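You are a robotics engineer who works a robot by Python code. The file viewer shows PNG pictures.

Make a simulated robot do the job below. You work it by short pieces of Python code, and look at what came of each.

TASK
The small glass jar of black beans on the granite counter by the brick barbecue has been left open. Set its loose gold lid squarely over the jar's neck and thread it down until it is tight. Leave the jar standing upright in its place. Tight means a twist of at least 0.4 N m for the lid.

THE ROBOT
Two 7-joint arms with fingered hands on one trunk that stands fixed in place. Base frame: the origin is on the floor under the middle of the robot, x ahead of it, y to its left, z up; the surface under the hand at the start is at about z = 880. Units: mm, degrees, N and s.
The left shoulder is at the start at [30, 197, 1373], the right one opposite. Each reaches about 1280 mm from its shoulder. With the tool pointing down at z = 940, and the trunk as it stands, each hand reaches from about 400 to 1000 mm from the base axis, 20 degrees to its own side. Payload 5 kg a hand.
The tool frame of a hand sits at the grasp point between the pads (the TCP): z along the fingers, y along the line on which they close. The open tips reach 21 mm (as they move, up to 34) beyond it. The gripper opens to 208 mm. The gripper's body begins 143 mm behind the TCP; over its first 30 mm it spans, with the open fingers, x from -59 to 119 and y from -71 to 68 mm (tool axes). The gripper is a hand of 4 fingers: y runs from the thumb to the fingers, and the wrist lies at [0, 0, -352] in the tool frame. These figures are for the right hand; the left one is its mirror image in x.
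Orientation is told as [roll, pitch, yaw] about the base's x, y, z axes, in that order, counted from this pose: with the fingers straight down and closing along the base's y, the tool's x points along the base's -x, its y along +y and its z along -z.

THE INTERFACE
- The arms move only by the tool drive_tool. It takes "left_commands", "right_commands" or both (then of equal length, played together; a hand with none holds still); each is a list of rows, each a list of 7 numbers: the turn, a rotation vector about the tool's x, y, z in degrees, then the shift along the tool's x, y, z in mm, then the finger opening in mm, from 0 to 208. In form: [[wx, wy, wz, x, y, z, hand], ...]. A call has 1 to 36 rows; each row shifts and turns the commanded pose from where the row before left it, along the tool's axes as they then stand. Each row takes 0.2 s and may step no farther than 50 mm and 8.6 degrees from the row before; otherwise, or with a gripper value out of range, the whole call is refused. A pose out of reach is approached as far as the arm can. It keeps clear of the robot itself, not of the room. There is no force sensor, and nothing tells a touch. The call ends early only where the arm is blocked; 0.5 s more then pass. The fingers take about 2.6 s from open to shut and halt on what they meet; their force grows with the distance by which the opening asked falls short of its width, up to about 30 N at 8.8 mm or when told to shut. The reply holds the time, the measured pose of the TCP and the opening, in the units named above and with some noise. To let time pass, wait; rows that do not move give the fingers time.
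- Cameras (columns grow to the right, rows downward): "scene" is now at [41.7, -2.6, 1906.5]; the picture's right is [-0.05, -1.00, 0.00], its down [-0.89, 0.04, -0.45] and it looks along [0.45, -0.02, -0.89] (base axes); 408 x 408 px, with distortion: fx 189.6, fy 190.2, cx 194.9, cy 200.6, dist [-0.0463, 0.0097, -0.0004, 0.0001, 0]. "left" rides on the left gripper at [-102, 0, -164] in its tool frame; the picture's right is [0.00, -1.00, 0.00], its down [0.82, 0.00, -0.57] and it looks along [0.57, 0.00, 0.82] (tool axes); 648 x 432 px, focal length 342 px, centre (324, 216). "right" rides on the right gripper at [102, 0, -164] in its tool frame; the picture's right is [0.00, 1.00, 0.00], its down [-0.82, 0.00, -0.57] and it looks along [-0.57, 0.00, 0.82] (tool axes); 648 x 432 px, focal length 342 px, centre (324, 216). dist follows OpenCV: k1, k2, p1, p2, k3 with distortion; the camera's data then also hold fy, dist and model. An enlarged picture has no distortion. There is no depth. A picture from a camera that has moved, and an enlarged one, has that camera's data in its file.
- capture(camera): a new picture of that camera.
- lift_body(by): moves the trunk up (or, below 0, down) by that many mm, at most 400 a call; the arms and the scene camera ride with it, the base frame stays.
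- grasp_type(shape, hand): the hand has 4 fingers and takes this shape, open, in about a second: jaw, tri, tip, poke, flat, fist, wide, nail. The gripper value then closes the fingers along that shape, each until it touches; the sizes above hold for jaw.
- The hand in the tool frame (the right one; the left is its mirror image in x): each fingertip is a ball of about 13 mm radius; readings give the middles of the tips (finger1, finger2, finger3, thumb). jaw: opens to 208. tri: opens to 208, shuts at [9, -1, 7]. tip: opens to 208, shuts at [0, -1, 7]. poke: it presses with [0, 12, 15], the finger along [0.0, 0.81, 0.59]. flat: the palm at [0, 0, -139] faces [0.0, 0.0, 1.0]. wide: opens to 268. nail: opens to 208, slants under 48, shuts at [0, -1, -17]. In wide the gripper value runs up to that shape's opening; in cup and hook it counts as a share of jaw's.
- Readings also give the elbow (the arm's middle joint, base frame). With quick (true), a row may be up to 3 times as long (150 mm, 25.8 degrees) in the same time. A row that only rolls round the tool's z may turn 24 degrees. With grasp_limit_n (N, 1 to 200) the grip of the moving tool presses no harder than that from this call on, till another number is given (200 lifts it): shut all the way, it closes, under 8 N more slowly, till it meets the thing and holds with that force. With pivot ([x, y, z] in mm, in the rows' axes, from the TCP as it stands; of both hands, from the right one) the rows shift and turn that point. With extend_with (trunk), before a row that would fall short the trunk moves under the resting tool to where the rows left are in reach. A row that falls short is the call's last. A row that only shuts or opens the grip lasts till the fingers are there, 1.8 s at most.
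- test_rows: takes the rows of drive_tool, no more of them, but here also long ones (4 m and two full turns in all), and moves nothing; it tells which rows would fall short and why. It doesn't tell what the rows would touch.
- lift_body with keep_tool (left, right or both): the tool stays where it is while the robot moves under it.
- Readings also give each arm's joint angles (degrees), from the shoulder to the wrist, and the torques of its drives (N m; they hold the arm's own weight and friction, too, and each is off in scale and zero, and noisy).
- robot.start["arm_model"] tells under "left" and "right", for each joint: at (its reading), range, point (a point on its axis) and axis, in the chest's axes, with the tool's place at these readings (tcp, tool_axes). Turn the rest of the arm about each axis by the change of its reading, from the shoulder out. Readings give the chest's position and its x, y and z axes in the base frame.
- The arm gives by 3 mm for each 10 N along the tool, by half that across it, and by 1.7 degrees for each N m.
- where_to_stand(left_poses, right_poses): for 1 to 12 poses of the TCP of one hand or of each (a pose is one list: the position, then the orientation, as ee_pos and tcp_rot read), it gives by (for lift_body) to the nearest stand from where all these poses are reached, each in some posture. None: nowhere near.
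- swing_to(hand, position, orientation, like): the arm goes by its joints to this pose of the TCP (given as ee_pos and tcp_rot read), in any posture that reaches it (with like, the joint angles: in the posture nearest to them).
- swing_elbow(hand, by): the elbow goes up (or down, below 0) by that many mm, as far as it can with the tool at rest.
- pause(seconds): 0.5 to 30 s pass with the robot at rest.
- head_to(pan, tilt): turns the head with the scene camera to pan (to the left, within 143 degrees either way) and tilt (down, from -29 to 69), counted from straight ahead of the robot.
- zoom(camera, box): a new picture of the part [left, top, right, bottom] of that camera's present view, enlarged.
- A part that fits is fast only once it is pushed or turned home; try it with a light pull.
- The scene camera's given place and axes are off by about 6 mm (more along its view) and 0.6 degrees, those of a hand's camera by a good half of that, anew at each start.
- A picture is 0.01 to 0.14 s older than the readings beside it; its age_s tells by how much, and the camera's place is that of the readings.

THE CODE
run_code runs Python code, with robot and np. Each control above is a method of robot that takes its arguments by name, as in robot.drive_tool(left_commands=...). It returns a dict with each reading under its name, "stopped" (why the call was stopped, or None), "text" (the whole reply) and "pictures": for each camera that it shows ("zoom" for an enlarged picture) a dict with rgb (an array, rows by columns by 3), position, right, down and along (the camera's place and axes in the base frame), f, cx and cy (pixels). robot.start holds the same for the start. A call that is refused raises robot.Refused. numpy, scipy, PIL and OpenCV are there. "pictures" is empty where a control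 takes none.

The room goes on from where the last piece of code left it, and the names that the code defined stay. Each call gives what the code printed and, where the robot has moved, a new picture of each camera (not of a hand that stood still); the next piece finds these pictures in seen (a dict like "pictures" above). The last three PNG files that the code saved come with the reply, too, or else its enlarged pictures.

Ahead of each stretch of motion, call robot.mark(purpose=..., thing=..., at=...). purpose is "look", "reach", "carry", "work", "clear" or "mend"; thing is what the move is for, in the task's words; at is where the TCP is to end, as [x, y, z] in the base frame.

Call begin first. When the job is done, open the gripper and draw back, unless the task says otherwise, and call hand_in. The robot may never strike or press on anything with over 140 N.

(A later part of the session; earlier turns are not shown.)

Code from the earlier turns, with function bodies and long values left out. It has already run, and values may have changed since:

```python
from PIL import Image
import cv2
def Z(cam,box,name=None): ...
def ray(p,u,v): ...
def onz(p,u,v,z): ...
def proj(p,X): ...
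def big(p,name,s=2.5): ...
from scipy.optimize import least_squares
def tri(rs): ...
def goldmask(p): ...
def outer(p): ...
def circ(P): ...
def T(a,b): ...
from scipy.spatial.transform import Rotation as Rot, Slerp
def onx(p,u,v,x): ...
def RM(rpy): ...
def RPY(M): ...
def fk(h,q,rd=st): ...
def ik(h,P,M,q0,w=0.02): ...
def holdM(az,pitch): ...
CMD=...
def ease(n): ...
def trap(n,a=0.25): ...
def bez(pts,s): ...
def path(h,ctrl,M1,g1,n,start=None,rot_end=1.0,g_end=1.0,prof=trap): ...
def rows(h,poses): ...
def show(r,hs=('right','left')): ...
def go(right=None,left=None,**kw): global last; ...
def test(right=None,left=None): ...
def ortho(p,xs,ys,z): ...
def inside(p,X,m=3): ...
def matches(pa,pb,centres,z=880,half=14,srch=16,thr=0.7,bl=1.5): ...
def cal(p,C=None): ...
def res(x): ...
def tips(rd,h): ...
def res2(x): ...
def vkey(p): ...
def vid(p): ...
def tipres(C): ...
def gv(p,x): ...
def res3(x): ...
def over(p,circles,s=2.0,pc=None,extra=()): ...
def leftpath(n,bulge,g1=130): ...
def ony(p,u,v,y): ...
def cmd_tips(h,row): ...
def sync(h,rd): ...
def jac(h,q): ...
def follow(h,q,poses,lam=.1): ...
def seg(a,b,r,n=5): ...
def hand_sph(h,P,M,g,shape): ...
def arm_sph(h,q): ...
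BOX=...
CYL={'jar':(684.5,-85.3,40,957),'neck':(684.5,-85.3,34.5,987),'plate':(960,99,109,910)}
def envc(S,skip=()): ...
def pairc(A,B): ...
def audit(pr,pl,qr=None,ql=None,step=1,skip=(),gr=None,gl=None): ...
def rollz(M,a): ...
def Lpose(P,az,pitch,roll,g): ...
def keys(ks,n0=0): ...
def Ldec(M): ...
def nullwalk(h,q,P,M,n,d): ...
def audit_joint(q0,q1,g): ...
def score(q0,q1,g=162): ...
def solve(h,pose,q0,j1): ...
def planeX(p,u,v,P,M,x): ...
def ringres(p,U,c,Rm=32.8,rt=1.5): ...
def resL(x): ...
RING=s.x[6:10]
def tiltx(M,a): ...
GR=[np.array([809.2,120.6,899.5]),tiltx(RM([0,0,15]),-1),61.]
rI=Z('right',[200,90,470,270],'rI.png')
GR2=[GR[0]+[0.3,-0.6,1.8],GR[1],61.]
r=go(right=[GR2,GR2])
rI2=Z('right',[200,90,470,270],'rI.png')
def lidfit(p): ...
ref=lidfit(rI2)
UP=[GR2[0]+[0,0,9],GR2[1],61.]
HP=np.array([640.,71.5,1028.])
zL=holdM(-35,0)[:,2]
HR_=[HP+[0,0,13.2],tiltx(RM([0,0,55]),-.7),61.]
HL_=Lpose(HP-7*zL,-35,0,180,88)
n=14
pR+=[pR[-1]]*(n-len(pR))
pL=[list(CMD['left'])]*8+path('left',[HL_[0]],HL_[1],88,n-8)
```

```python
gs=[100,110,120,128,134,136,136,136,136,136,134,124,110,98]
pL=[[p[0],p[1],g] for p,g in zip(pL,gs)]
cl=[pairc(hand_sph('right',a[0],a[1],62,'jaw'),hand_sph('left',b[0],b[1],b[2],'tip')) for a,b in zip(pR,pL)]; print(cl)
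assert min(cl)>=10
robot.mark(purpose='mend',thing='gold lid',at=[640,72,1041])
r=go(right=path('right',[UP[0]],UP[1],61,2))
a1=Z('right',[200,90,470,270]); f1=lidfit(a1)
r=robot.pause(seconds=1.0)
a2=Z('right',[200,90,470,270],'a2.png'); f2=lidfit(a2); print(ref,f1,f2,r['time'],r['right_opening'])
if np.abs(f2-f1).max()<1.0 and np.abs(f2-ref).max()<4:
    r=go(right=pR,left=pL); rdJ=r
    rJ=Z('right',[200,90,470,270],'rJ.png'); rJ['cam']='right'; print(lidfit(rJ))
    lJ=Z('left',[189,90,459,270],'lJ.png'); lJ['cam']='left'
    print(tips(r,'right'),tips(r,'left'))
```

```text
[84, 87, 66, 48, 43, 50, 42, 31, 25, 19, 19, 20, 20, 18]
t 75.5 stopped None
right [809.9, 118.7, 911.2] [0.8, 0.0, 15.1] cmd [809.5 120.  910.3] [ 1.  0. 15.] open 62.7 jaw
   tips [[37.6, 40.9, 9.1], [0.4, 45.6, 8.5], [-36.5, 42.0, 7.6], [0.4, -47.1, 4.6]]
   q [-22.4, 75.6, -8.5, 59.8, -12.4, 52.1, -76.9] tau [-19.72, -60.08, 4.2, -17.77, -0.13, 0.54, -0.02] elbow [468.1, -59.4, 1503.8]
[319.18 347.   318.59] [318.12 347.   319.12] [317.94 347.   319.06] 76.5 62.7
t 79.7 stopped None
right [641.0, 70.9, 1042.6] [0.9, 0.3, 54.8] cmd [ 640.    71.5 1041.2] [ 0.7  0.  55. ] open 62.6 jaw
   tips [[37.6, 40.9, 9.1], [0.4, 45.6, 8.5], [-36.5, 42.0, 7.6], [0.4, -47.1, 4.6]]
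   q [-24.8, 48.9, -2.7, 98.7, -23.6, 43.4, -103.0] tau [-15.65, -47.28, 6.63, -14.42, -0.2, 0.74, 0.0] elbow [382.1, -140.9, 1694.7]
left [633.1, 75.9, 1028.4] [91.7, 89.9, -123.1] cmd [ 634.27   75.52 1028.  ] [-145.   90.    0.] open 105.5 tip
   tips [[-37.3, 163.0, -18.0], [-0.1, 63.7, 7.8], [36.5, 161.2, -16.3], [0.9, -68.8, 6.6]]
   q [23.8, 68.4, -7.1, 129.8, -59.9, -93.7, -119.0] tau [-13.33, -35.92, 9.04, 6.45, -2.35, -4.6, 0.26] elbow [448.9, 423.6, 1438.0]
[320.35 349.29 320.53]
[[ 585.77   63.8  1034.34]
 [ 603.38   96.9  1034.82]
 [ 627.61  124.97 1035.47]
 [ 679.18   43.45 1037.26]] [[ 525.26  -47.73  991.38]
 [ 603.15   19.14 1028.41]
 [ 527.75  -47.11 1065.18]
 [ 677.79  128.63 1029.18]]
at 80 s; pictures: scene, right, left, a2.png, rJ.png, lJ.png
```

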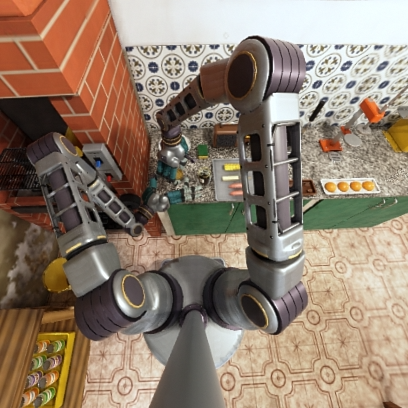

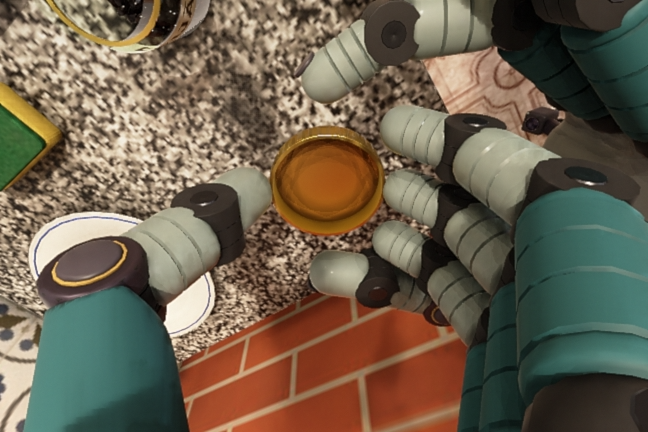

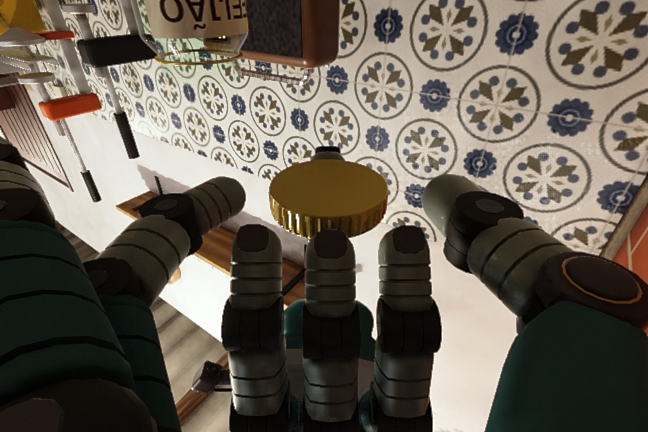

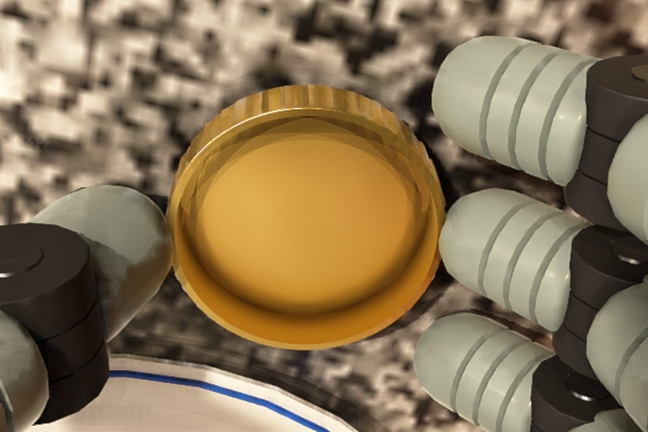

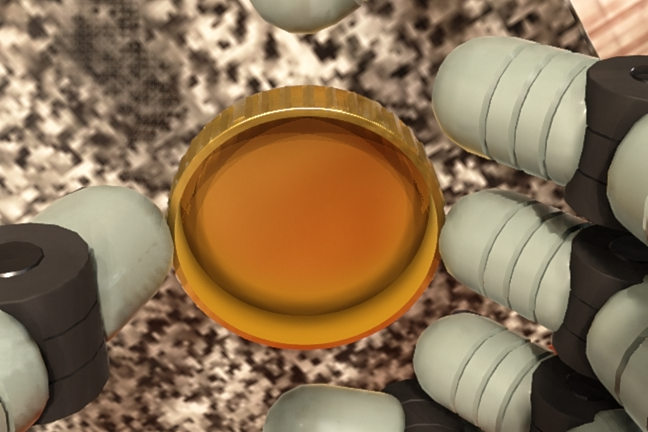

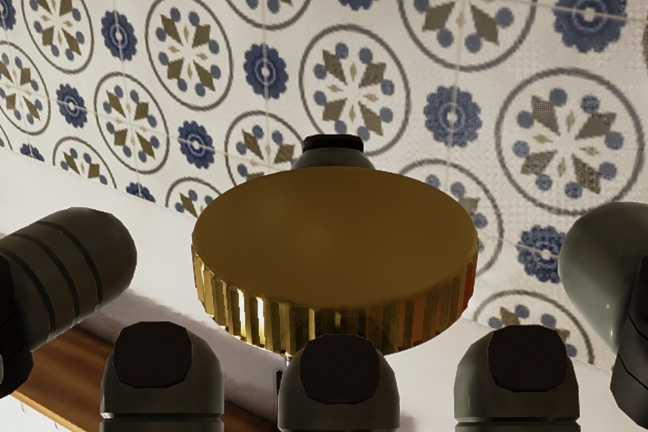

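```python
def fitcirc3(obs,c0,R,free_tilt=True,H=None):
    # obs: (picture, pixels, height offset along the axis)
    def f(x):
        n=np.array([x[3],x[4],1.]); n/=np.linalg.norm(n); out=[]
        for p,U,dz,Rr in obs:
            c=x[:3]+n*dz
            for u in U:
                d=ray(p,*u); X=p['position']+d*((c-p['position'])@n)/(d@n); out.append(np.linalg.norm(X-c)-Rr)
        return np.r_[out,x[3:5]*(0.5 if free_tilt else 1000)]
    s=least_squares(f,np.r_[c0,0,0]); return s.x[:3],np.degrees(s.x[3:5]),np.abs(s.fun).max()
faceJ=np.array([(192,238),(205,208),(245,181),(295,168),(335,166),(385,170),(435,186),(468,212),(479,243),(462,274),(420,296),(340,308),(260,297),(210,271)])
rimJ=np.array([(207,312),(240,338),(275,351),(405,351),(440,336),(466,312)])
rimR=np.array([(174,228),(186,177),(228,132),(305,107),(380,128),(425,175),(441,228),(430,275),(380,331),(307,350),(235,333),(187,285)])
print('left cam',fitcirc3([(cal(lJ),faceJ,0,33.2),(cal(lJ),rimJ,14,33.7)],[640,71,1021],0))
print('right cam',fitcirc3([(cal(rJ),rimR,14,33.4)],[640,71,1021],0,False))
c,tl,e=fitcirc3([(cal(lJ),faceJ,0,33.2),(cal(lJ),rimJ,14,33.7),(cal(rJ),rimR,14,33.4)],[640,71,1021],0); print('both',c,tl,e)
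PL,ML_=np.array(rdJ['left_ee_pos']),RM(rdJ['left_tcp_rot']); print('mid in left tool',ML_.T@(c+[0,0,7]-PL))
print(fitcirc3([(cal(lJ),faceJ,0,33.2)],[640,71,1021],0,False))
```

```text
left cam (array([ 638.46,   72.95, 1018.09]), array([ 0.51, -0.35]), np.float64(0.9678679370426977))
right cam (array([ 639.41,   72.3 , 1018.27]), array([-0., -0.]), np.float64(0.9588319792598767))
both [ 639.19   72.41 1018.62] [ 0.61 -0.7 ] 0.9511073851727474
mid in left tool [-2.77 -0.61  6.99]
(array([ 635.87,   74.62, 1016.46]), array([ 0., -0.]), np.float64(0.43375059194306687))
at 80 s; pictures: none, as the robot has not moved
```

```python
ML0=HL_[1]
PG=CMD['left'][0]+np.array([0,0,-2.7])+ML0@np.array([0,0.8,0])
robot.mark(purpose='mend',thing='gold lid',at=[float(v) for v in PG.round()])
r=go(left=[[(CMD['left'][0]+PG)/2,ML0,86],[PG,ML0,76],[PG,ML0,74]])
r=go(left=[[PG,ML0,50]],grasp_limit_n=7.5); rdK=r
rK=Z('right',[200,90,470,270],'rK.png'); rK['cam']='right'
lK=Z('left',[189,90,459,270],'lK.png'); lK['cam']='left'
```

```text
t 81.3 stopped None
left [632.4, 74.9, 1024.5] [68.2, 89.9, -146.8] cmd [ 633.81   74.86 1025.3 ] [-145.   90.    0.] open 74.5 tip
   tips [[-37.1, 160.2, -16.2], [-0.6, 50.5, 8.2], [36.5, 163.9, -19.4], [0.1, -52.4, 6.1]]
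   q [23.8, 68.9, -7.1, 129.6, -59.9, -93.7, -119.2] tau [-12.47, -34.59, 9.93, 6.7, -2.44, -4.76, 0.24] elbow [449.8, 422.9, 1432.1]
t 82.6 stopped None
left [632.9, 74.8, 1024.6] [76.8, 89.7, -138.4] cmd [ 633.81   74.86 1025.3 ] [-145.   90.    0.] open 65.1 tip
   tips [[-37.0, 139.3, 0.0], [-0.3, 43.1, 7.7], [37.4, 141.6, -1.9], [0.2, -47.6, 5.3]]
   q [23.7, 68.9, -7.2, 129.4, -60.1, -93.6, -119.0] tau [-13.2, -35.68, 9.75, 6.69, -2.86, -4.7, 0.3] elbow [448.9, 423.1, 1431.1]
at 83 s; pictures: scene, left, rK.png, lK.png
```

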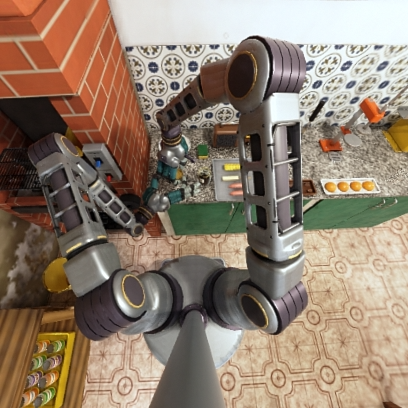

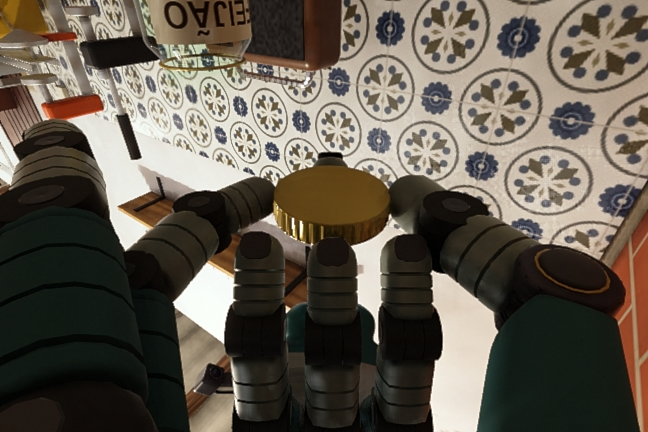

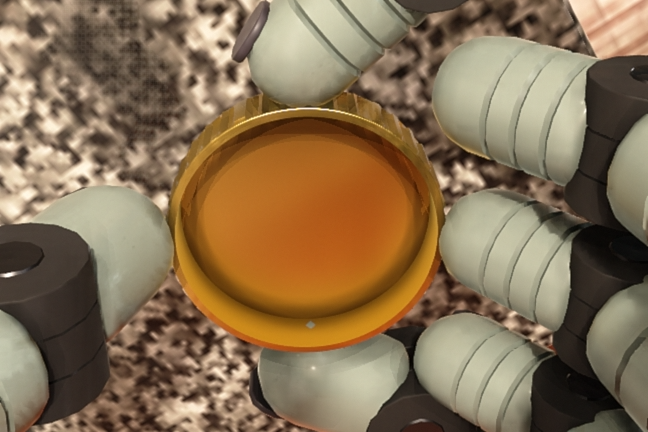

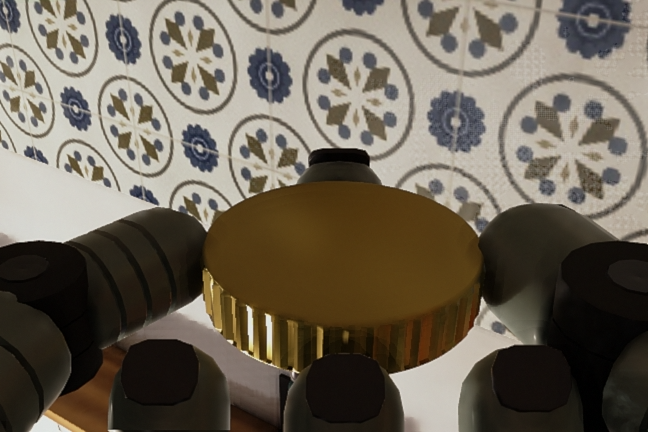

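```python
PR0,MR0,_=CMD['right']
VIEW=[np.array([700.,-170,1085]),RM([0,0,95]),96.]
rel=[[PR0,MR0,72],[PR0+[0,0,1],MR0,80],[PR0+[0,0,10],MR0,82],[PR0+[0,0,28],MR0,82]]
st_=rel[-1]
def trap2(n):
    t=(np.arange(n)+.5)/n; v=np.minimum(1,np.minimum(.7+2*t,(1-t)/.35)); return np.cumsum(v)/v.sum()
ret=path('right',[st_[0]+[5,-5,70],np.array([720.,-60,1140]),VIEW[0]],VIEW[1],96,10,start=st_,prof=trap2)
pRa=rel+ret
PL0=CMD['left'][0]; JX=np.array([684.65,-85.1]); HOV=np.r_[JX,1012.]-7*zL
n=30; i0=8; nr=15; sr=np.r_[np.zeros(i0),trap(nr,.3),np.ones(n-i0-nr)]
i1=19; stt=np.r_[np.zeros(i1),trap(n-i1,.4)]
pL=[Lpose(bez([PL0,(PL0+HOV)/2+[0,0,22],HOV],b),-35,0,180*(1-a),50) for a,b in zip(sr,stt)]
pR=pRa+[pRa[-1]]*(n-len(pRa))
BOX['food']=([570,-390,881],[830,-200,925]); CYL['neck']=(684.6,-85.1,34.5,991)
qq=audit(pR,pL,gl=65); t=test(right=pR,left=pL)
```

```text
1 L [ 634   75 1025] [  24   69   -7  129  -60  -93 -119] ('counter', 27) ('switch', 52) | R [ 640   72 1041] j7 -103 ('neck', 88) | hands 9 arms 195
2 L [ 634   75 1025] [  24   69   -7  129  -60  -93 -119] ('counter', 27) ('switch', 52) | R [ 640   72 1042] j7 -103 ('neck', 86) | hands 11 arms 194
3 L [ 634   75 1025] [  24   69   -7  129  -60  -93 -119] ('counter', 27) ('switch', 52) | R [ 640   72 1051] j7 -103 ('neck', 90) | hands 14 arms 194
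4 L [ 634   75 1025] [  24   69   -7  129  -60  -93 -119] ('counter', 27) ('switch', 52) | R [ 640   72 1069] j7 -103 ('neck', 100) | hands 25 arms 192
5 L [ 634   75 1025] [  24   69   -7  129  -60  -93 -119] ('counter', 27) ('switch', 52) | R [ 646   62 1095] j7 -108 ('neck', 114) | hands 41 arms 200
6 L [ 634   75 1025] [  24   69   -7  129  -60  -93 -119] ('counter', 27) ('switch', 52) | R [ 659   37 1114] j7 -115 ('neck', 119) | hands 55 arms 227
7 L [ 634   75 1025] [  24   69   -7  129  -60  -93 -119] ('counter', 27) ('switch', 52) | R [ 673    6 1123] j7 -122 ('neck', 119) | hands 64 arms 260
8 L [ 634   75 1025] [  24   69   -7  129  -60  -93 -119] ('counter', 27) ('switch', 52) | R [ 685  -27 1124] j7 -129 ('neck', 117) | hands 69 arms 264
9 L [ 634   75 1025] [  24   69   -7  129  -60  -93 -117] ('counter', 28) ('switch', 52) | R [ 695  -61 1121] j7 -136 ('neck', 110) | hands 77 arms 264
10 L [ 634   75 1025] [  25   69   -6  129  -60  -92 -112] ('counter', 32) ('switch', 53) | R [ 701  -95 1113] j7 -143 ('neck', 102) | hands 84 arms 264
11 L [ 634   75 1025] [  26   69   -4  129  -61  -91 -103] ('counter', 41) ('switch', 56) | R [ 703 -129 1103] j7 -150 ('neck', 91) | hands 78 arms 264
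12 L [ 634   75 1025] [ 29  69  -3 129 -62 -89 -91] ('counter', 57) ('switch', 62) | R [ 702 -152 1093] j7 -155 ('neck', 84) | hands 90 arms 264
13 L [ 634   75 1025] [ 31  69   0 129 -63 -86 -75] ('counter', 56) ('switch', 70) | R [ 701 -166 1087] j7 -157 ('neck', 81) | hands 99 arms 264
14 L [ 634   75 1025] [ 34  69   2 129 -64 -84 -59] ('counter', 40) ('switch', 81) | R [ 700 -170 1085] j7 -158 ('neck', 81) | hands 119 arms 264
15 L [ 634   75 1025] [ 37  69   5 129 -65 -82 -43] ('counter', 32) ('switch', 93) | R [ 700 -170 1085] j7 -158 ('neck', 81) | hands 150 arms 264
16 L [ 634   75 1025] [ 39  69   7 129 -65 -80 -27] ('counter', 32) ('switch', 105) | R [ 700 -170 1085] j7 -158 ('neck', 81) | hands 185 arms 264
17 L [ 634   75 1025] [ 42  69   9 129 -66 -77 -11] ('counter', 40) ('switch', 114) | R [ 700 -170 1085] j7 -158 ('neck', 81) | hands 187 arms 264
18 L [ 634   75 1025] [ 44  70  11 129 -67 -75   5] ('counter', 56) ('switch', 123) | R [ 700 -170 1085] j7 -158 ('neck', 81) | hands 176 arms 264
19 L [ 634   75 1025] [ 46  70  13 129 -68 -73  21] ('pillar', 72) ('blower', 128) | R [ 700 -170 1085] j7 -158 ('neck', 81) | hands 165 arms 264
20 L [ 635   72 1026] [ 48  71  15 129 -68 -71  33] ('pillar', 71) ('blower', 128) | R [ 700 -170 1085] j7 -158 ('neck', 81) | hands 155 arms 264
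21 L [ 637   64 1027] [ 49  71  17 129 -67 -70  41] ('pillar', 80) ('blower', 128) | R [ 700 -170 1085] j7 -158 ('neck', 81) | hands 143 arms 264
22 L [ 641   51 1029] [ 48  72  18 129 -66 -69  45] ('neck', 73) ('blower', 130) | R [ 700 -170 1085] j7 -158 ('neck', 81) | hands 128 arms 264
23 L [ 646   32 1030] [ 47  74  20 129 -63 -69  46] ('neck', 58) ('switch', 124) | R [ 700 -170 1085] j7 -158 ('neck', 81) | hands 109 arms 264
24 L [ 653    9 1030] [ 45  76  21 128 -61 -69  44] ('neck', 41) ('switch', 113) | R [ 700 -170 1085] j7 -158 ('neck', 81) | hands 87 arms 264
25 L [ 660  -15 1028] [ 44  77  22 127 -58 -69  42] ('neck', 28) ('switch', 101) | R [ 700 -170 1085] j7 -158 ('neck', 81) | hands 67 arms 264
26 L [ 667  -38 1024] [ 42  80  23 126 -56 -70  40] ('neck', 19) ('switch', 83) | R [ 700 -170 1085] j7 -158 ('neck', 81) | hands 50 arms 264
27 L [ 672  -57 1020] [ 40  81  24 125 -55 -70  39] ('neck', 14) ('switch', 68) | R [ 700 -170 1085] j7 -158 ('neck', 81) | hands 41 arms 264
28 L [ 676  -70 1016] [ 39  83  24 124 -54 -70  38] ('neck', 11) ('switch', 58) | R [ 700 -170 1085] j7 -158 ('neck', 81) | hands 38 arms 264
29 L [ 678  -78 1013] [ 38  83  25 123 -53 -70  38] ('neck', 10) ('switch', 53) | R [ 700 -170 1085] j7 -158 ('neck', 81) | hands 38 arms 264
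30 L [ 679  -81 1012] [ 38  84  25 123 -53 -70  38] ('neck', 10) ('switch', 51) | R [ 700 -170 1085] j7 -158 ('neck', 81) | hands 39 arms 264
right_commands max turn 4.947722902277741 max step 35.229225118990925
left_commands max turn 17.0526315789474 max step 24.787098814927504
every row is in reach
left fingertips at the last pose, as now bent (base frame): [[758.0, 32.0, 1049.0], [710.0, -51.0, 1012.0], [759.0, 36.0, 975.0], [656.0, -123.0, 1012.0]]
right fingertips at the last pose, as now bent (base frame): [[663.0, -211.0, 1077.0], [654.0, -174.0, 1076.0], [655.0, -137.0, 1077.0], [747.0, -166.0, 1080.0]]
at 83 s; pictures: scene
```

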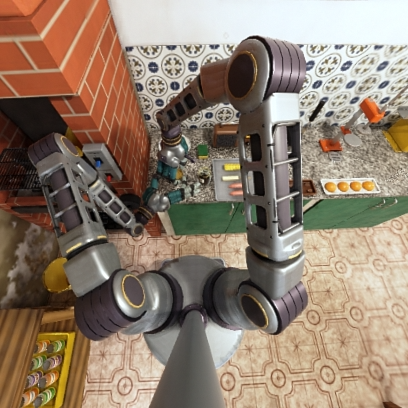

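```python
robot.mark(purpose='clear',thing='gold lid',at=[700,-170,1085])
r=go(right=pRa); show(r,['left']); rdL=r
lL=Z('left',[189,90,459,270],'lL.png'); lL['cam']='left'
```

```text
t 87.2 stopped None
right [701.3, -169.0, 1085.0] [0.1, 0.2, 94.9] cmd [ 700. -170. 1085.] [ 0.  0. 95.] open 94.9 jaw
   tips [[37.2, 59.7, 7.7], [0.1, 59.7, 7.9], [-36.8, 60.4, 8.0], [-0.1, -63.2, 4.7]]
   q [-0.8, 38.8, 4.8, 97.9, -31.2, 49.4, -158.5] tau [-16.75, -46.57, 8.99, -15.23, -0.43, 0.83, 0.03] elbow [363.2, -311.1, 1700.1]
t 87.2 stopped None
left [634.9, 74.5, 1024.2] [53.4, 89.8, -161.6] cmd [ 633.81   74.86 1025.3 ] [-145.   90.    0.] open 64.5 tip
   tips [[-37.2, 136.3, 2.2], [-0.3, 43.1, 7.7], [36.5, 124.0, 5.3], [0.2, -47.6, 5.3]]
   q [23.8, 68.8, -7.1, 129.7, -59.9, -93.7, -119.2] tau [-12.91, -35.85, 9.22, 6.57, -2.44, -4.78, 0.27] elbow [448.7, 421.5, 1430.2]
at 87 s; pictures: scene, right, left, lL.png
```

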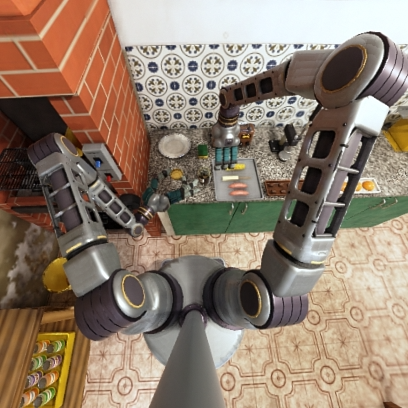

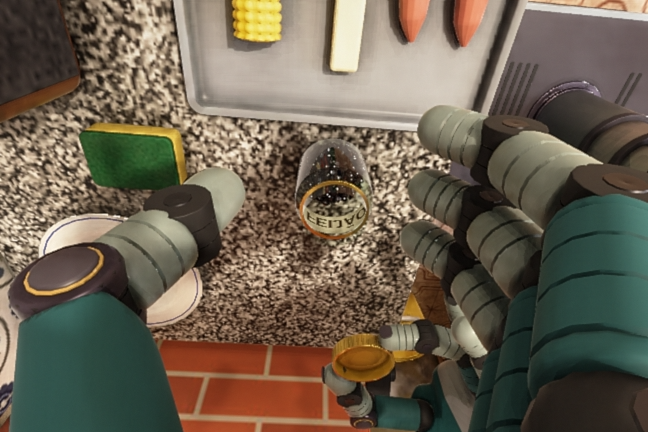

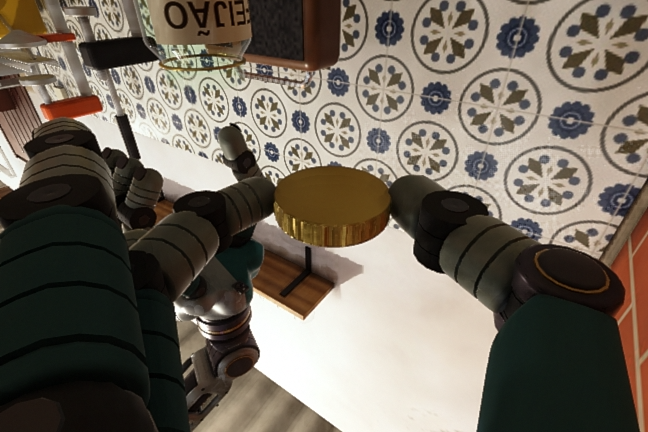

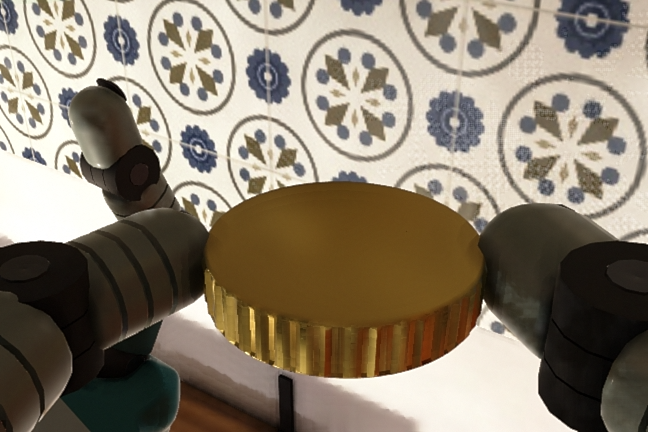

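```python
rjL=Z('right',[253,135,415,243]); rjL['cam']='right'; big(rjL,'rjL.png',1.6)
pLb=pL[8:]
rw=np.array(rows('left',pLb)); print(rw[:,[2,3,4,5]].round(1).tolist())
robot.mark(purpose='carry',thing='gold lid',at=[float(v) for v in HOV.round()])
r=go(left=pLb); rdM=r
rM=Z('right',[235,135,433,267]); rM['cam']='right'; big(rM,'rM.png',1.6)
lM=Z('left',[189,130,459,310]); lM['cam']='left'; big(lM,'lM.png',1.6)
```

```text
[[-1.9, 0.0, 0.0, 0.0], [-5.7, 0.0, 0.0, 0.0], [-9.5, 0.0, 0.0, 0.0], [-13.3, 0.0, 0.0, 0.0], [-17.1, 0.0, 0.0, 0.0], [-17.1, 0.0, 0.0, 0.0], [-17.1, 0.0, 0.0, 0.0], [-17.1, 0.0, 0.0, 0.0], [-17.1, 0.0, 0.0, 0.0], [-17.1, 0.0, 0.0, 0.0], [-17.1, 0.0, 0.0, 0.0], [-13.3, -1.3, -1.2, 2.2], [-9.5, -2.9, -4.6, 6.5], [-5.7, -2.9, -8.4, 10.8], [-1.9, -1.8, -12.2, 15.2], [0.0, 0.0, -15.4, 19.0], [0.0, 2.0, -15.4, 19.0], [0.0, 4.0, -15.4, 19.0], [0.0, 4.6, -12.2, 15.2], [0.0, 4.1, -8.7, 10.8], [0.0, 2.7, -5.2, 6.5], [0.0, 1.0, -1.7, 2.2]]
Traceback (most recent call last):
  File "code46", line 6, in <module>
    r=go(left=pLb); rdM=r
  File "code6", line 36, in go
    r=robot.drive_tool(**a,**kw)
Refused: row 12 steps farther than a row can; nothing moved
at 87 s; pictures: scene, rjL.png
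```

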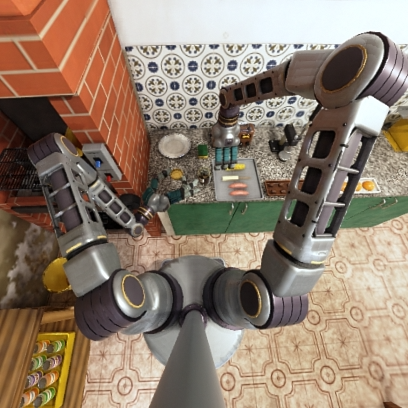

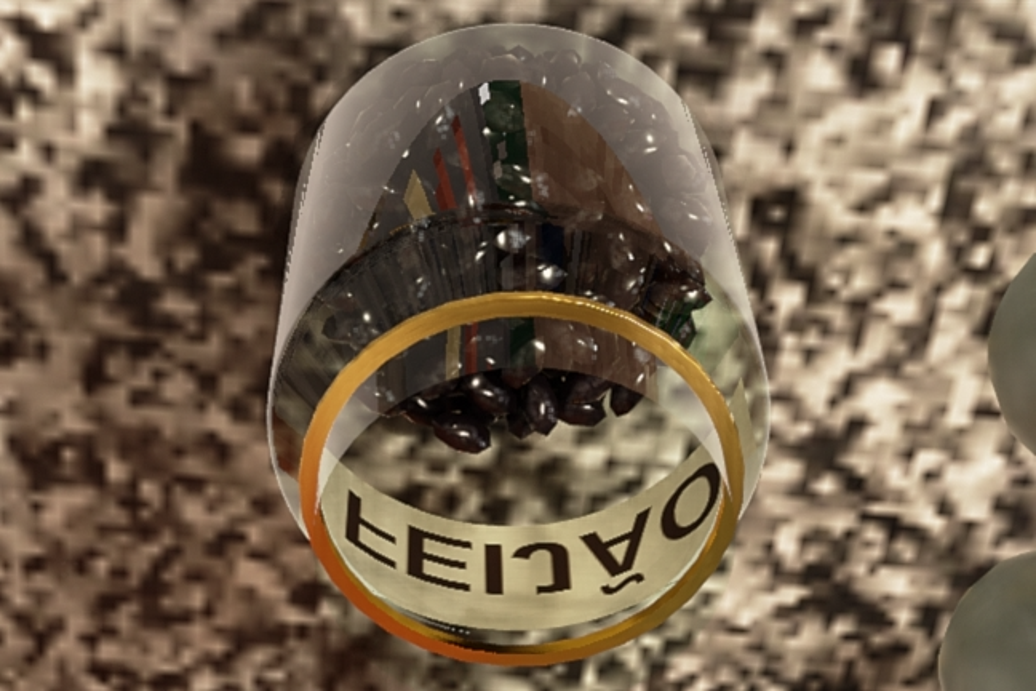

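```python
dr=np.array([3,8,13,17,18,18,18,18,18,15,11,8.4,7,5,2.6]); dr*=180/dr.sum(); n=22
sr=np.r_[np.cumsum(dr)/180,np.ones(n-len(dr))]; stt=np.r_[np.zeros(11),trap(n-11,.4)]
pLb=[Lpose(bez([PL0,(PL0+HOV)/2+[0,0,22],HOV],b),-35,0,180*(1-a),50) for a,b in zip(sr,stt)]
cl=[envc(hand_sph('left',p[0],p[1],65,'tip')) for p in pLb]; print(cl)
assert min(c[1] for c in cl)>=9
robot.mark(purpose='carry',thing='gold lid',at=[float(v) for v in HOV.round()])
r=go(left=pLb); rdM=r
rM=Z('right',[235,135,433,267]); rM['cam']='right'; big(rM,'rM.png',1.6)
lM=Z('left',[189,130,459,310]); lM['cam']='left'; big(lM,'lM.png',1.6)
```

```text
[('counter', 29), ('counter', 35), ('counter', 49), ('counter', 63), ('counter', 44), ('counter', 33), ('counter', 31), ('counter', 38), ('counter', 54), ('counter', 72), ('pillar', 69), ('pillar', 71), ('pillar', 80), ('neck', 73), ('neck', 58), ('neck', 41), ('neck', 28), ('neck', 19), ('neck', 14), ('neck', 11), ('neck', 10), ('neck', 10)]
t 92.3 stopped None
left [679.1, -82.5, 1013.2] [-46.2, -89.9, 11.3] cmd [ 678.92  -81.08 1012.  ] [-35. -90.   0.] open 64.4 tip
   tips [[-37.2, 136.3, 2.2], [-0.3, 43.1, 7.7], [36.5, 124.0, 5.3], [0.2, -47.6, 5.3]]
   q [38.7, 83.9, 25.1, 123.9, -52.8, -70.1, 36.7] tau [-13.0, -31.58, 20.48, 10.2, -3.85, -3.2, -0.16] elbow [413.0, 469.3, 1286.0]
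at 92 s; pictures: scene, left, rM.png, lM.png
```

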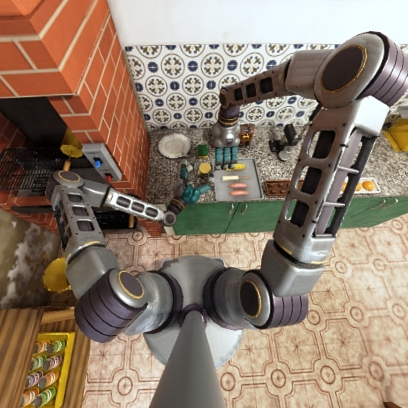

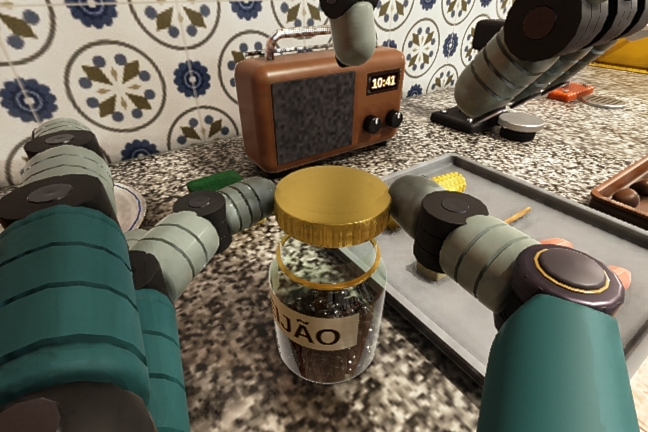

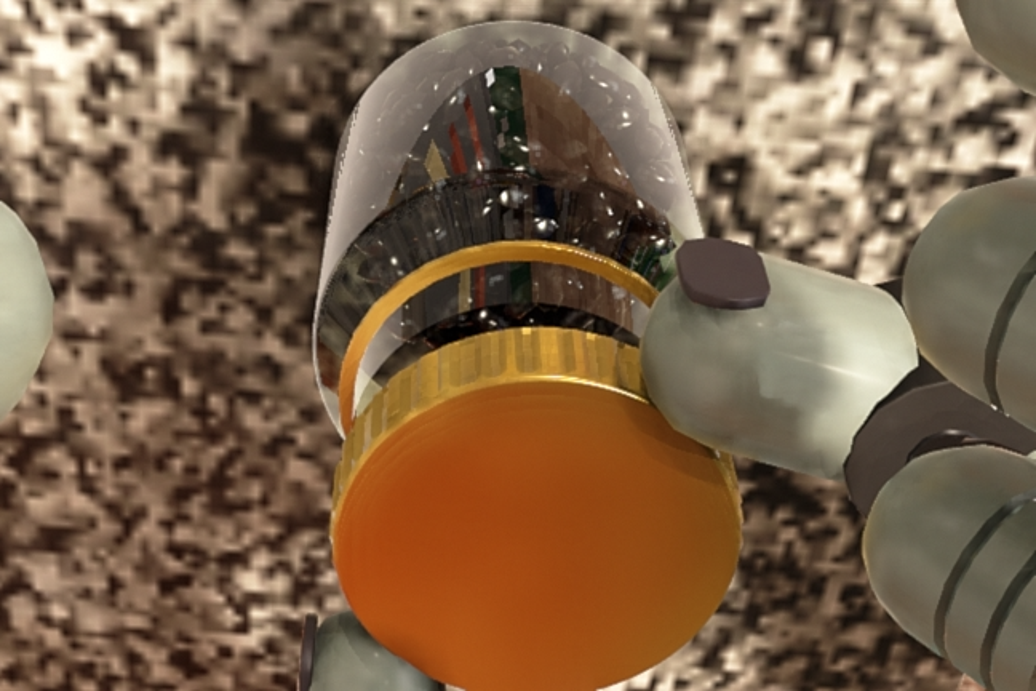

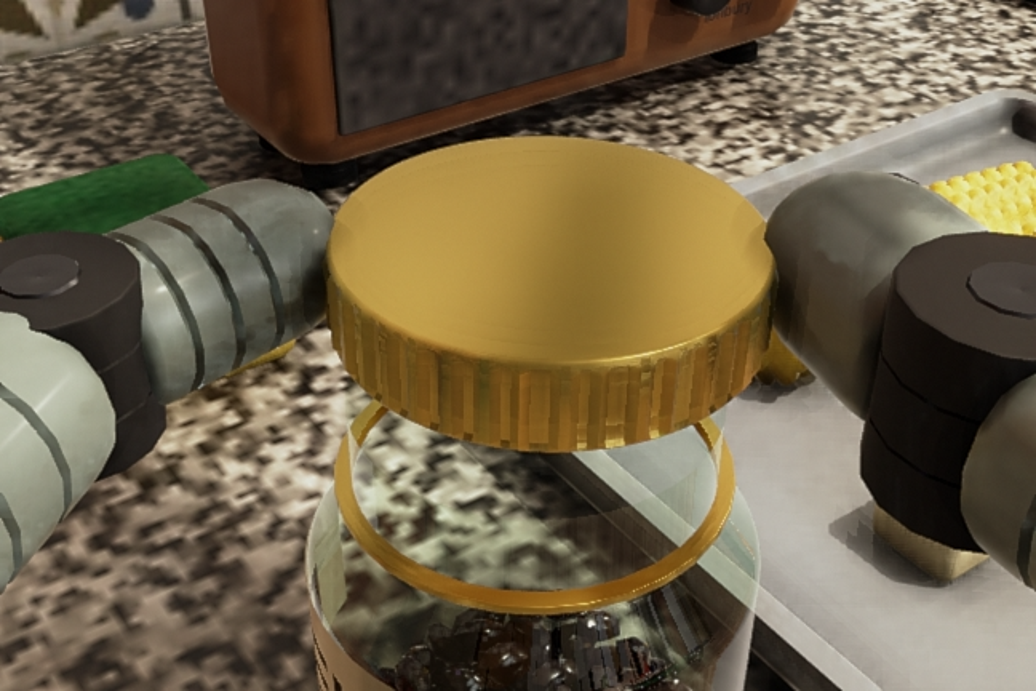

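```python
A=lambda L:np.array(L)/1.6
ringR=A([(342,432),(339,385),(352,338),(385,292),(435,259),(490,242),(530,240),(580,246),(630,266),(657,288)])
topR=A([(333,535),(343,580),(375,637),(420,676),(470,690),(590,689),(650,672),(705,625),(735,570),(742,520)])
rimRr=A([(343,455),(362,412),(392,378),(440,346),(490,330),(540,327),(590,331),(635,345)])
ringL=A([(335,475),(340,510),(365,551),(410,584),(470,607),(535,615),(600,608),(660,584),(705,551),(731,510),(735,475),(725,440),(347,435)])
topL=A([(333,222),(355,190),(400,162),(470,141),(548,136),(620,143),(690,163),(740,193),(765,222)])
rimL=A([(332,342),(350,377),(390,411),(450,437),(510,450),(560,453),(620,447),(680,430),(735,398),(765,355)])
def edge_res(p,U,c,n,R):
    out=[]
    for u in U:
        d=ray(p,*u); X=p['position']+d*((c-p['position'])@n)/(d@n); out.append((np.linalg.norm(X-c)-R)*abs(d@n)**.5)
    return np.array(out)
def relfit(views,x0=(0,0,45),H=14.3):
    def f(x):
        ring=RING[:3]; n=np.array([x[3],x[4],1.]); n/=np.linalg.norm(n); top=ring+x[:3]; out=[]
        for k,(p,rg,tp,rm) in enumerate(views):
            q=dict(cal(p)); q['position']=q['position']+x[8+3*k:11+3*k]
            out+=[ringres(q,rg,ring,x[5]),edge_res(q,tp,top-.5*n,n,x[6]),edge_res(q,rm,top-x[7]*n,n,x[6]+.3),x[8+3*k:11+3*k]*.3/1.5]
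        return np.r_[np.concatenate(out),(x[5]-32.4)*.3/.4,(x[6]-33.3)*.3/.3,(x[7]-H)*.3/.7]
    s=least_squares(f,np.r_[x0,0,0,32.4,33.3,H,np.zeros(3*len(views))],diff_step=1e-4,x_scale='jac')
    x=s.x; print('lid top rel. ring',x[:3],'tilt',np.degrees(x[3:5]),'Rring,Rlid,H',x[5:8],'cam shifts',x[8:],'rms',s.fun.std()); return x
def ringres(p,U,c,Rm=32.8,rt=1.5):
    out=[]; a0=np.linspace(0,2*np.pi,180,endpoint=False)
    for u in U:
        d=ray(p,*u); a=a0; 
        for w in (2*np.pi/180,2*np.pi/180/15,0):
            X=np.c_[c[0]+Rm*np.cos(a),c[1]+Rm*np.sin(a),np.full(len(a),c[2])]-p['position']; D=np.linalg.norm(np.cross(X,d),axis=1); i=D.argmin()
            if w: a=a[i]+np.linspace(-w,w,31)
        Y=p['position']+d*(c[2]-p['position'][2])/d[2]; out.append(np.sign(np.hypot(*(Y-c)[:2])-Rm)*D[i]-rt)
    return np.array(out)
def relfit(views,x0=(0,0,45),H=14.3):
    def f(x):
        ring=RING[:3]; n=np.array([np.radians(x[3]),np.radians(x[4]),1.]); n/=np.linalg.norm(n); top=ring+x[:3]; out=[]
        for k,(p,rg,tp,rm) in enumerate(views):
            q=dict(cal(p)); q['position']=q['position']+x[8+3*k:11+3*k]
            out+=[ringres(q,rg,ring,x[5]),edge_res(q,tp,top-.5*n,n,x[6]),edge_res(q,rm,top-x[7]*n,n,x[6]+.3),x[8+3*k:11+3*k]*.3/1.5]
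        return np.r_[np.concatenate(out),(x[5]-32.4)*.3/.4,(x[6]-33.3)*.3/.3,(x[7]-H)*.3/.7,x[3:5]*.3/3]
    x=np.r_[x0,0,0,32.4,33.3,H,np.zeros(3*len(views))].astype(float)
    for it in range(8):
        r0=f(x); Jm=np.array([(f(x+.02*e)-r0)/.02 for e in np.eye(len(x))]).T; x=x-np.linalg.lstsq(Jm,r0,rcond=None)[0]
    sd=np.sqrt(np.diag(np.linalg.inv(Jm.T@Jm)))*.3
    print('lid top rel. ring',x[:3],'tilt',x[3:5],'Rring,Rlid,H',x[5:8],'cam shifts',x[8:],'rms',round(f(x).std(),2),'sd',sd[:5]); return x
xM=relfit([(rM,ringR,topR,rimRr),(lM,ringL,topL,rimL)])
relfit([(rM,ringR,topR,rimRr)]); relfit([(lM,ringL,topL,rimL)])
T=tips(rdM,'left'); print(T,(T[1]+T[3])/2)
```

```text
lid top rel. ring [-1.5  -1.5  46.04] tilt [-0.45 -0.64] Rring,Rlid,H [32.44 33.58 14.89] cam shifts [ 0.11  0.77 -0.76 -0.02 -0.02  0.01] rms 0.19 sd [0.18 0.16 0.3  0.36 0.3 ]
lid top rel. ring [-1.13 -4.   48.62] tilt [-0.68 -1.22] Rring,Rlid,H [32.7  33.25 14.39] cam shifts [ 0.26  0.26 -0.39] rms 0.22 sd [0.37 1.89 2.55 0.76 0.93]
lid top rel. ring [-3.17 -0.13 47.18] tilt [-0.55 -0.38] Rring,Rlid,H [32.38 33.3  14.28] cam shifts [ 0.01 -0.01  0.06] rms 0.09 sd [1.6  1.18 1.33 0.5  0.45]
[[ 758.95   28.04 1050.23]
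 [ 710.08  -51.56 1013.44]
 [ 754.33   16.15  976.54]
 [ 656.21 -124.57 1013.05]] [ 683.14  -88.06 1013.24]
at 92 s; pictures: none, as the robot has not moved
```

```python
def lid_move(h,x,dz,n,pivot):
    P,M,g=CMD[h]; nrm=np.array([np.radians(x[3]),np.radians(x[4]),1.]); nrm/=np.linalg.norm(nrm)
    Rc=Rot.from_rotvec(np.cross(nrm,[0,0,1.])).as_matrix()
    P1=pivot+Rc@(P-pivot)+[-x[0],-x[1],dz]; return path(h,[P1],Rc@M,g,n)
piv=CMD['left'][0]+7*zL
robot.mark(purpose='carry',thing='gold lid',at=[680,-80,993])
r=go(left=lid_move('left',xM,-12,4,piv)); rdN=r
rN=Z('right',[235,135,433,267]); rN['cam']='right'; big(rN,'rM.png',1.6)
lN=Z('left',[189,130,459,310]); lN['cam']='left'; big(lN,'lM.png',1.6)
```

```text
t 93.4 stopped None
left [680.9, -78.8, 999.9] [-78.9, -89.1, 43.8] cmd [ 680.41  -79.59 1000.  ] [-89.92 -89.22  54.92] open 64.4 tip
   tips [[-37.2, 136.3, 2.2], [-0.3, 43.1, 7.7], [36.5, 124.0, 5.3], [0.2, -47.6, 5.3]]
   q [38.7, 84.6, 24.2, 122.4, -54.0, -69.9, 38.7] tau [-13.16, -31.27, 20.56, 10.12, -3.79, -3.37, -0.18] elbow [416.8, 468.2, 1283.9]
at 93 s; pictures: scene, left, rM.png, lM.png
```

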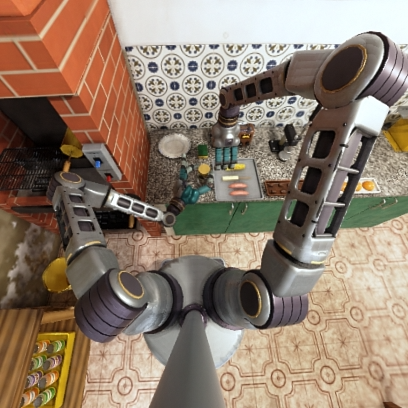

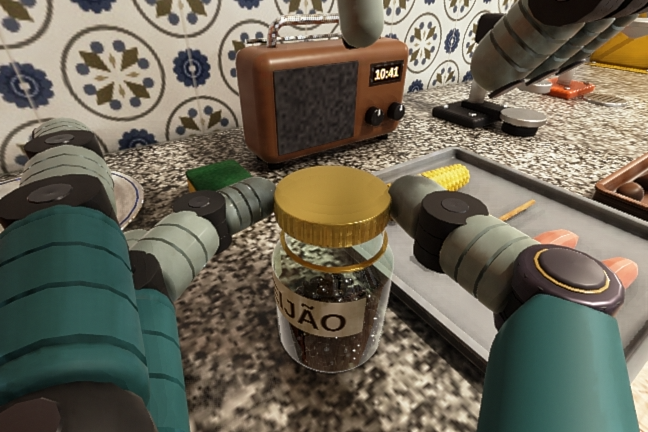

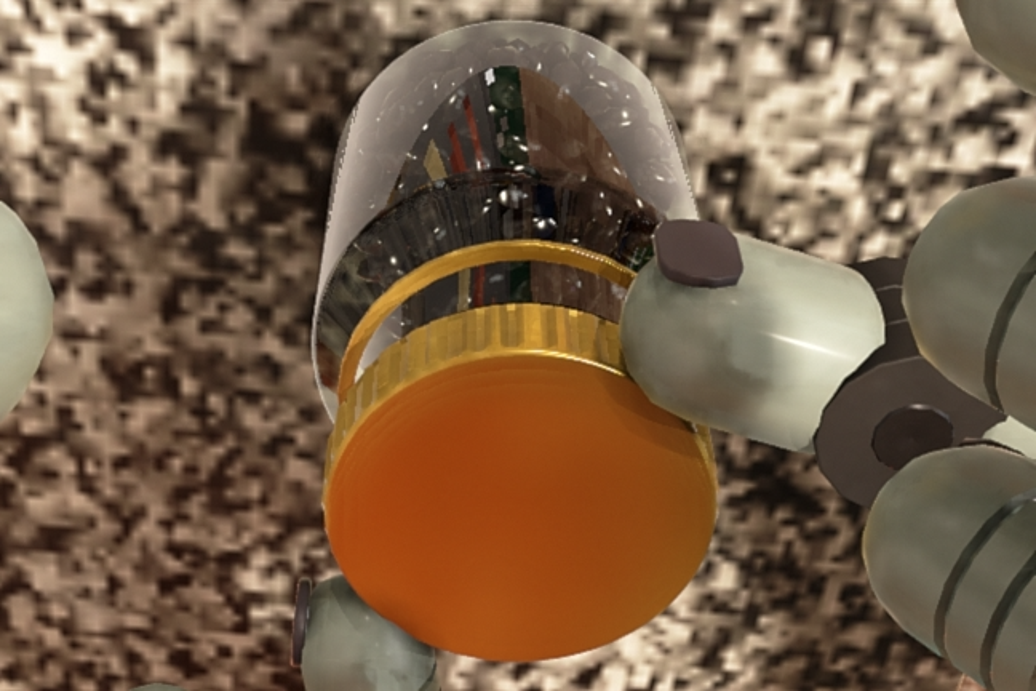

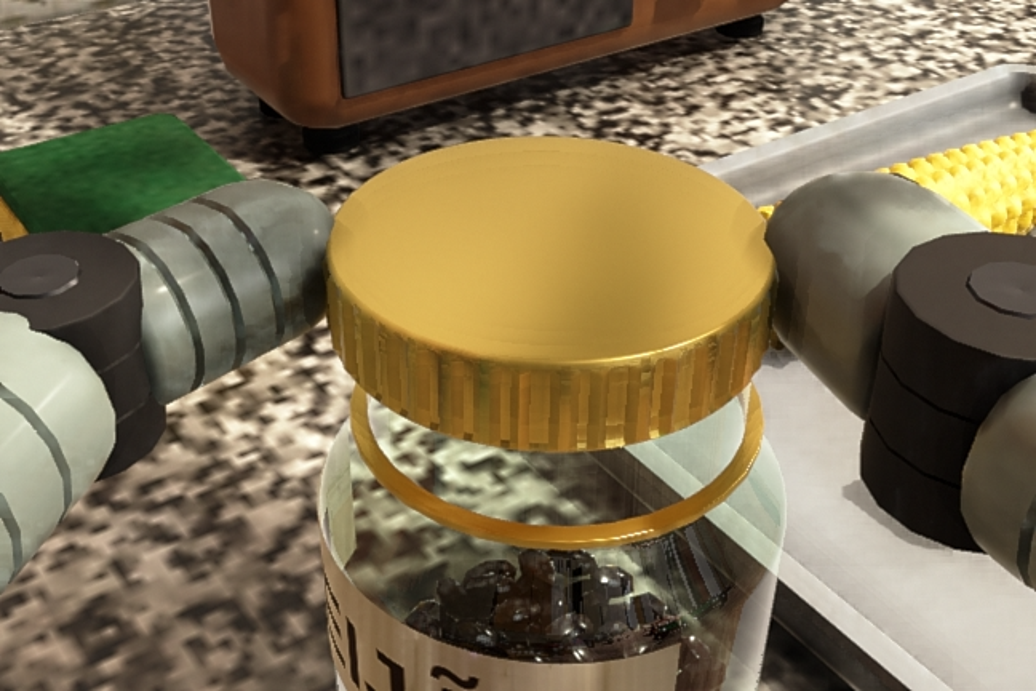

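```python
ringR2=A([(339,385),(352,338),(385,292),(435,259),(490,242),(530,240),(580,246),(625,264)])
topR2=A([(326,505),(335,548),(365,598),(410,637),(465,657),(520,661),(580,652),(640,626),(690,578),(714,530),(717,490)])
rimR2=A([(335,422),(352,388),(385,348),(430,322),(480,307),(530,304),(575,309),(615,322)])
ringL2=A([(351,398),(351,425),(365,462),(400,502),(450,530),(505,546),(560,551),(620,546),(680,526),(730,492),(758,450),(764,415)])
xN=relfit([(rN,ringR2,topR2,rimR2),(lN,ringL2,topL,rimL)],(0,0,33))
```

```text
lid top rel. ring [ 0.49  1.94 32.99] tilt [-0.03 -0.06] Rring,Rlid,H [32.36 33.54 14.7 ] cam shifts [ 0.16  0.54 -0.68  0.49  0.41  0.47] rms 0.15 sd [0.19 0.16 0.3  0.36 0.3 ]
at 93 s; pictures: none, as the robot has not moved
```

```python
from scipy.ndimage import map_coordinates, gaussian_filter
def goldness(p):
    a=p['rgb'].astype(float); return gaussian_filter((a[...,0]-a[...,2])/(a[...,0]+a[...,2]+25),.7)
def snap(p,U,srch=9,shift=(0,0)):
    G=goldness(p); U=np.array(U,float); el=cv2.fitEllipse(U.astype(np.float32)) if len(U)>4 else None; out=[]
    T=np.gradient(U,axis=0); N=np.c_[T[:,1],-T[:,0]]; N/=np.linalg.norm(N,axis=1)[:,None]
    cen=U.mean(0)
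    if np.sum((U-cen)*N)<0: N=-N
    for u,nn in zip(U+shift,N):
        s=np.arange(-srch,srch+.01,.25); tt=np.array([-nn[1],nn[0]])
        v=np.mean([map_coordinates(G,((u+k*tt+s[:,None]*nn)-.5).T[::-1],order=1,mode='nearest') for k in(-2,0,2)],axis=0)
        d=np.gradient(v); out.append(u+s[d.argmin()]*nn)
    return np.array(out)
def draw(p,sets,name,s=1.6):
    im=cv2.resize(p['rgb'],None,fx=s,fy=s,interpolation=cv2.INTER_CUBIC).copy()
    for U in sets:
        for u in U*s: cv2.circle(im,(int(u[0]),int(u[1])),2,(0,0,255),-1)
    Image.fromarray(im).save(name)
ringL2=ringL2
P,M,g=CMD['left']
r=go(left=path('left',[P+[-.4,-1.5,0]],M,g,2)); rdO=r
rO=Z('right',[235,135,433,267]); rO['cam']='right'; lO=Z('left',[189,130,459,310]); lO['cam']='left'
vO=[(rO,snap(rO,ringR2,4),snap(rO,topR2,6),snap(rO,rimR2,6)),(lO,snap(lO,ringL2),topL,rimL)]
xO=relfit(vO,(0,0,33)); draw(rO,vO[0][1:],'rM.png'); draw(lO,vO[1][1:],'lM.png')
```

```text
t 94.1 stopped None
left [680.4, -80.7, 1000.7] [-72.9, -89.0, 37.9] cmd [ 680.01  -81.09 1000.  ] [-89.92 -89.22  54.92] open 64.4 tip
   tips [[-37.2, 136.3, 2.2], [-0.3, 43.1, 7.7], [36.5, 124.0, 5.3], [0.2, -47.6, 5.3]]
   q [38.6, 84.6, 24.3, 122.5, -53.7, -69.9, 38.4] tau [-13.49, -30.35, 20.06, 10.15, -3.74, -3.36, -0.21] elbow [413.4, 466.0, 1282.8]
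lid top rel. ring [ 0.6   0.53 33.73] tilt [ 0.45 -0.4 ] Rring,Rlid,H [32.14 33.56 14.98] cam shifts [-0.09  0.81 -0.39  0.47 -0.12  0.44] rms 0.29 sd [0.19 0.16 0.3  0.36 0.3 ]
at 94 s; pictures: scene, left, rM.png, lM.png
```

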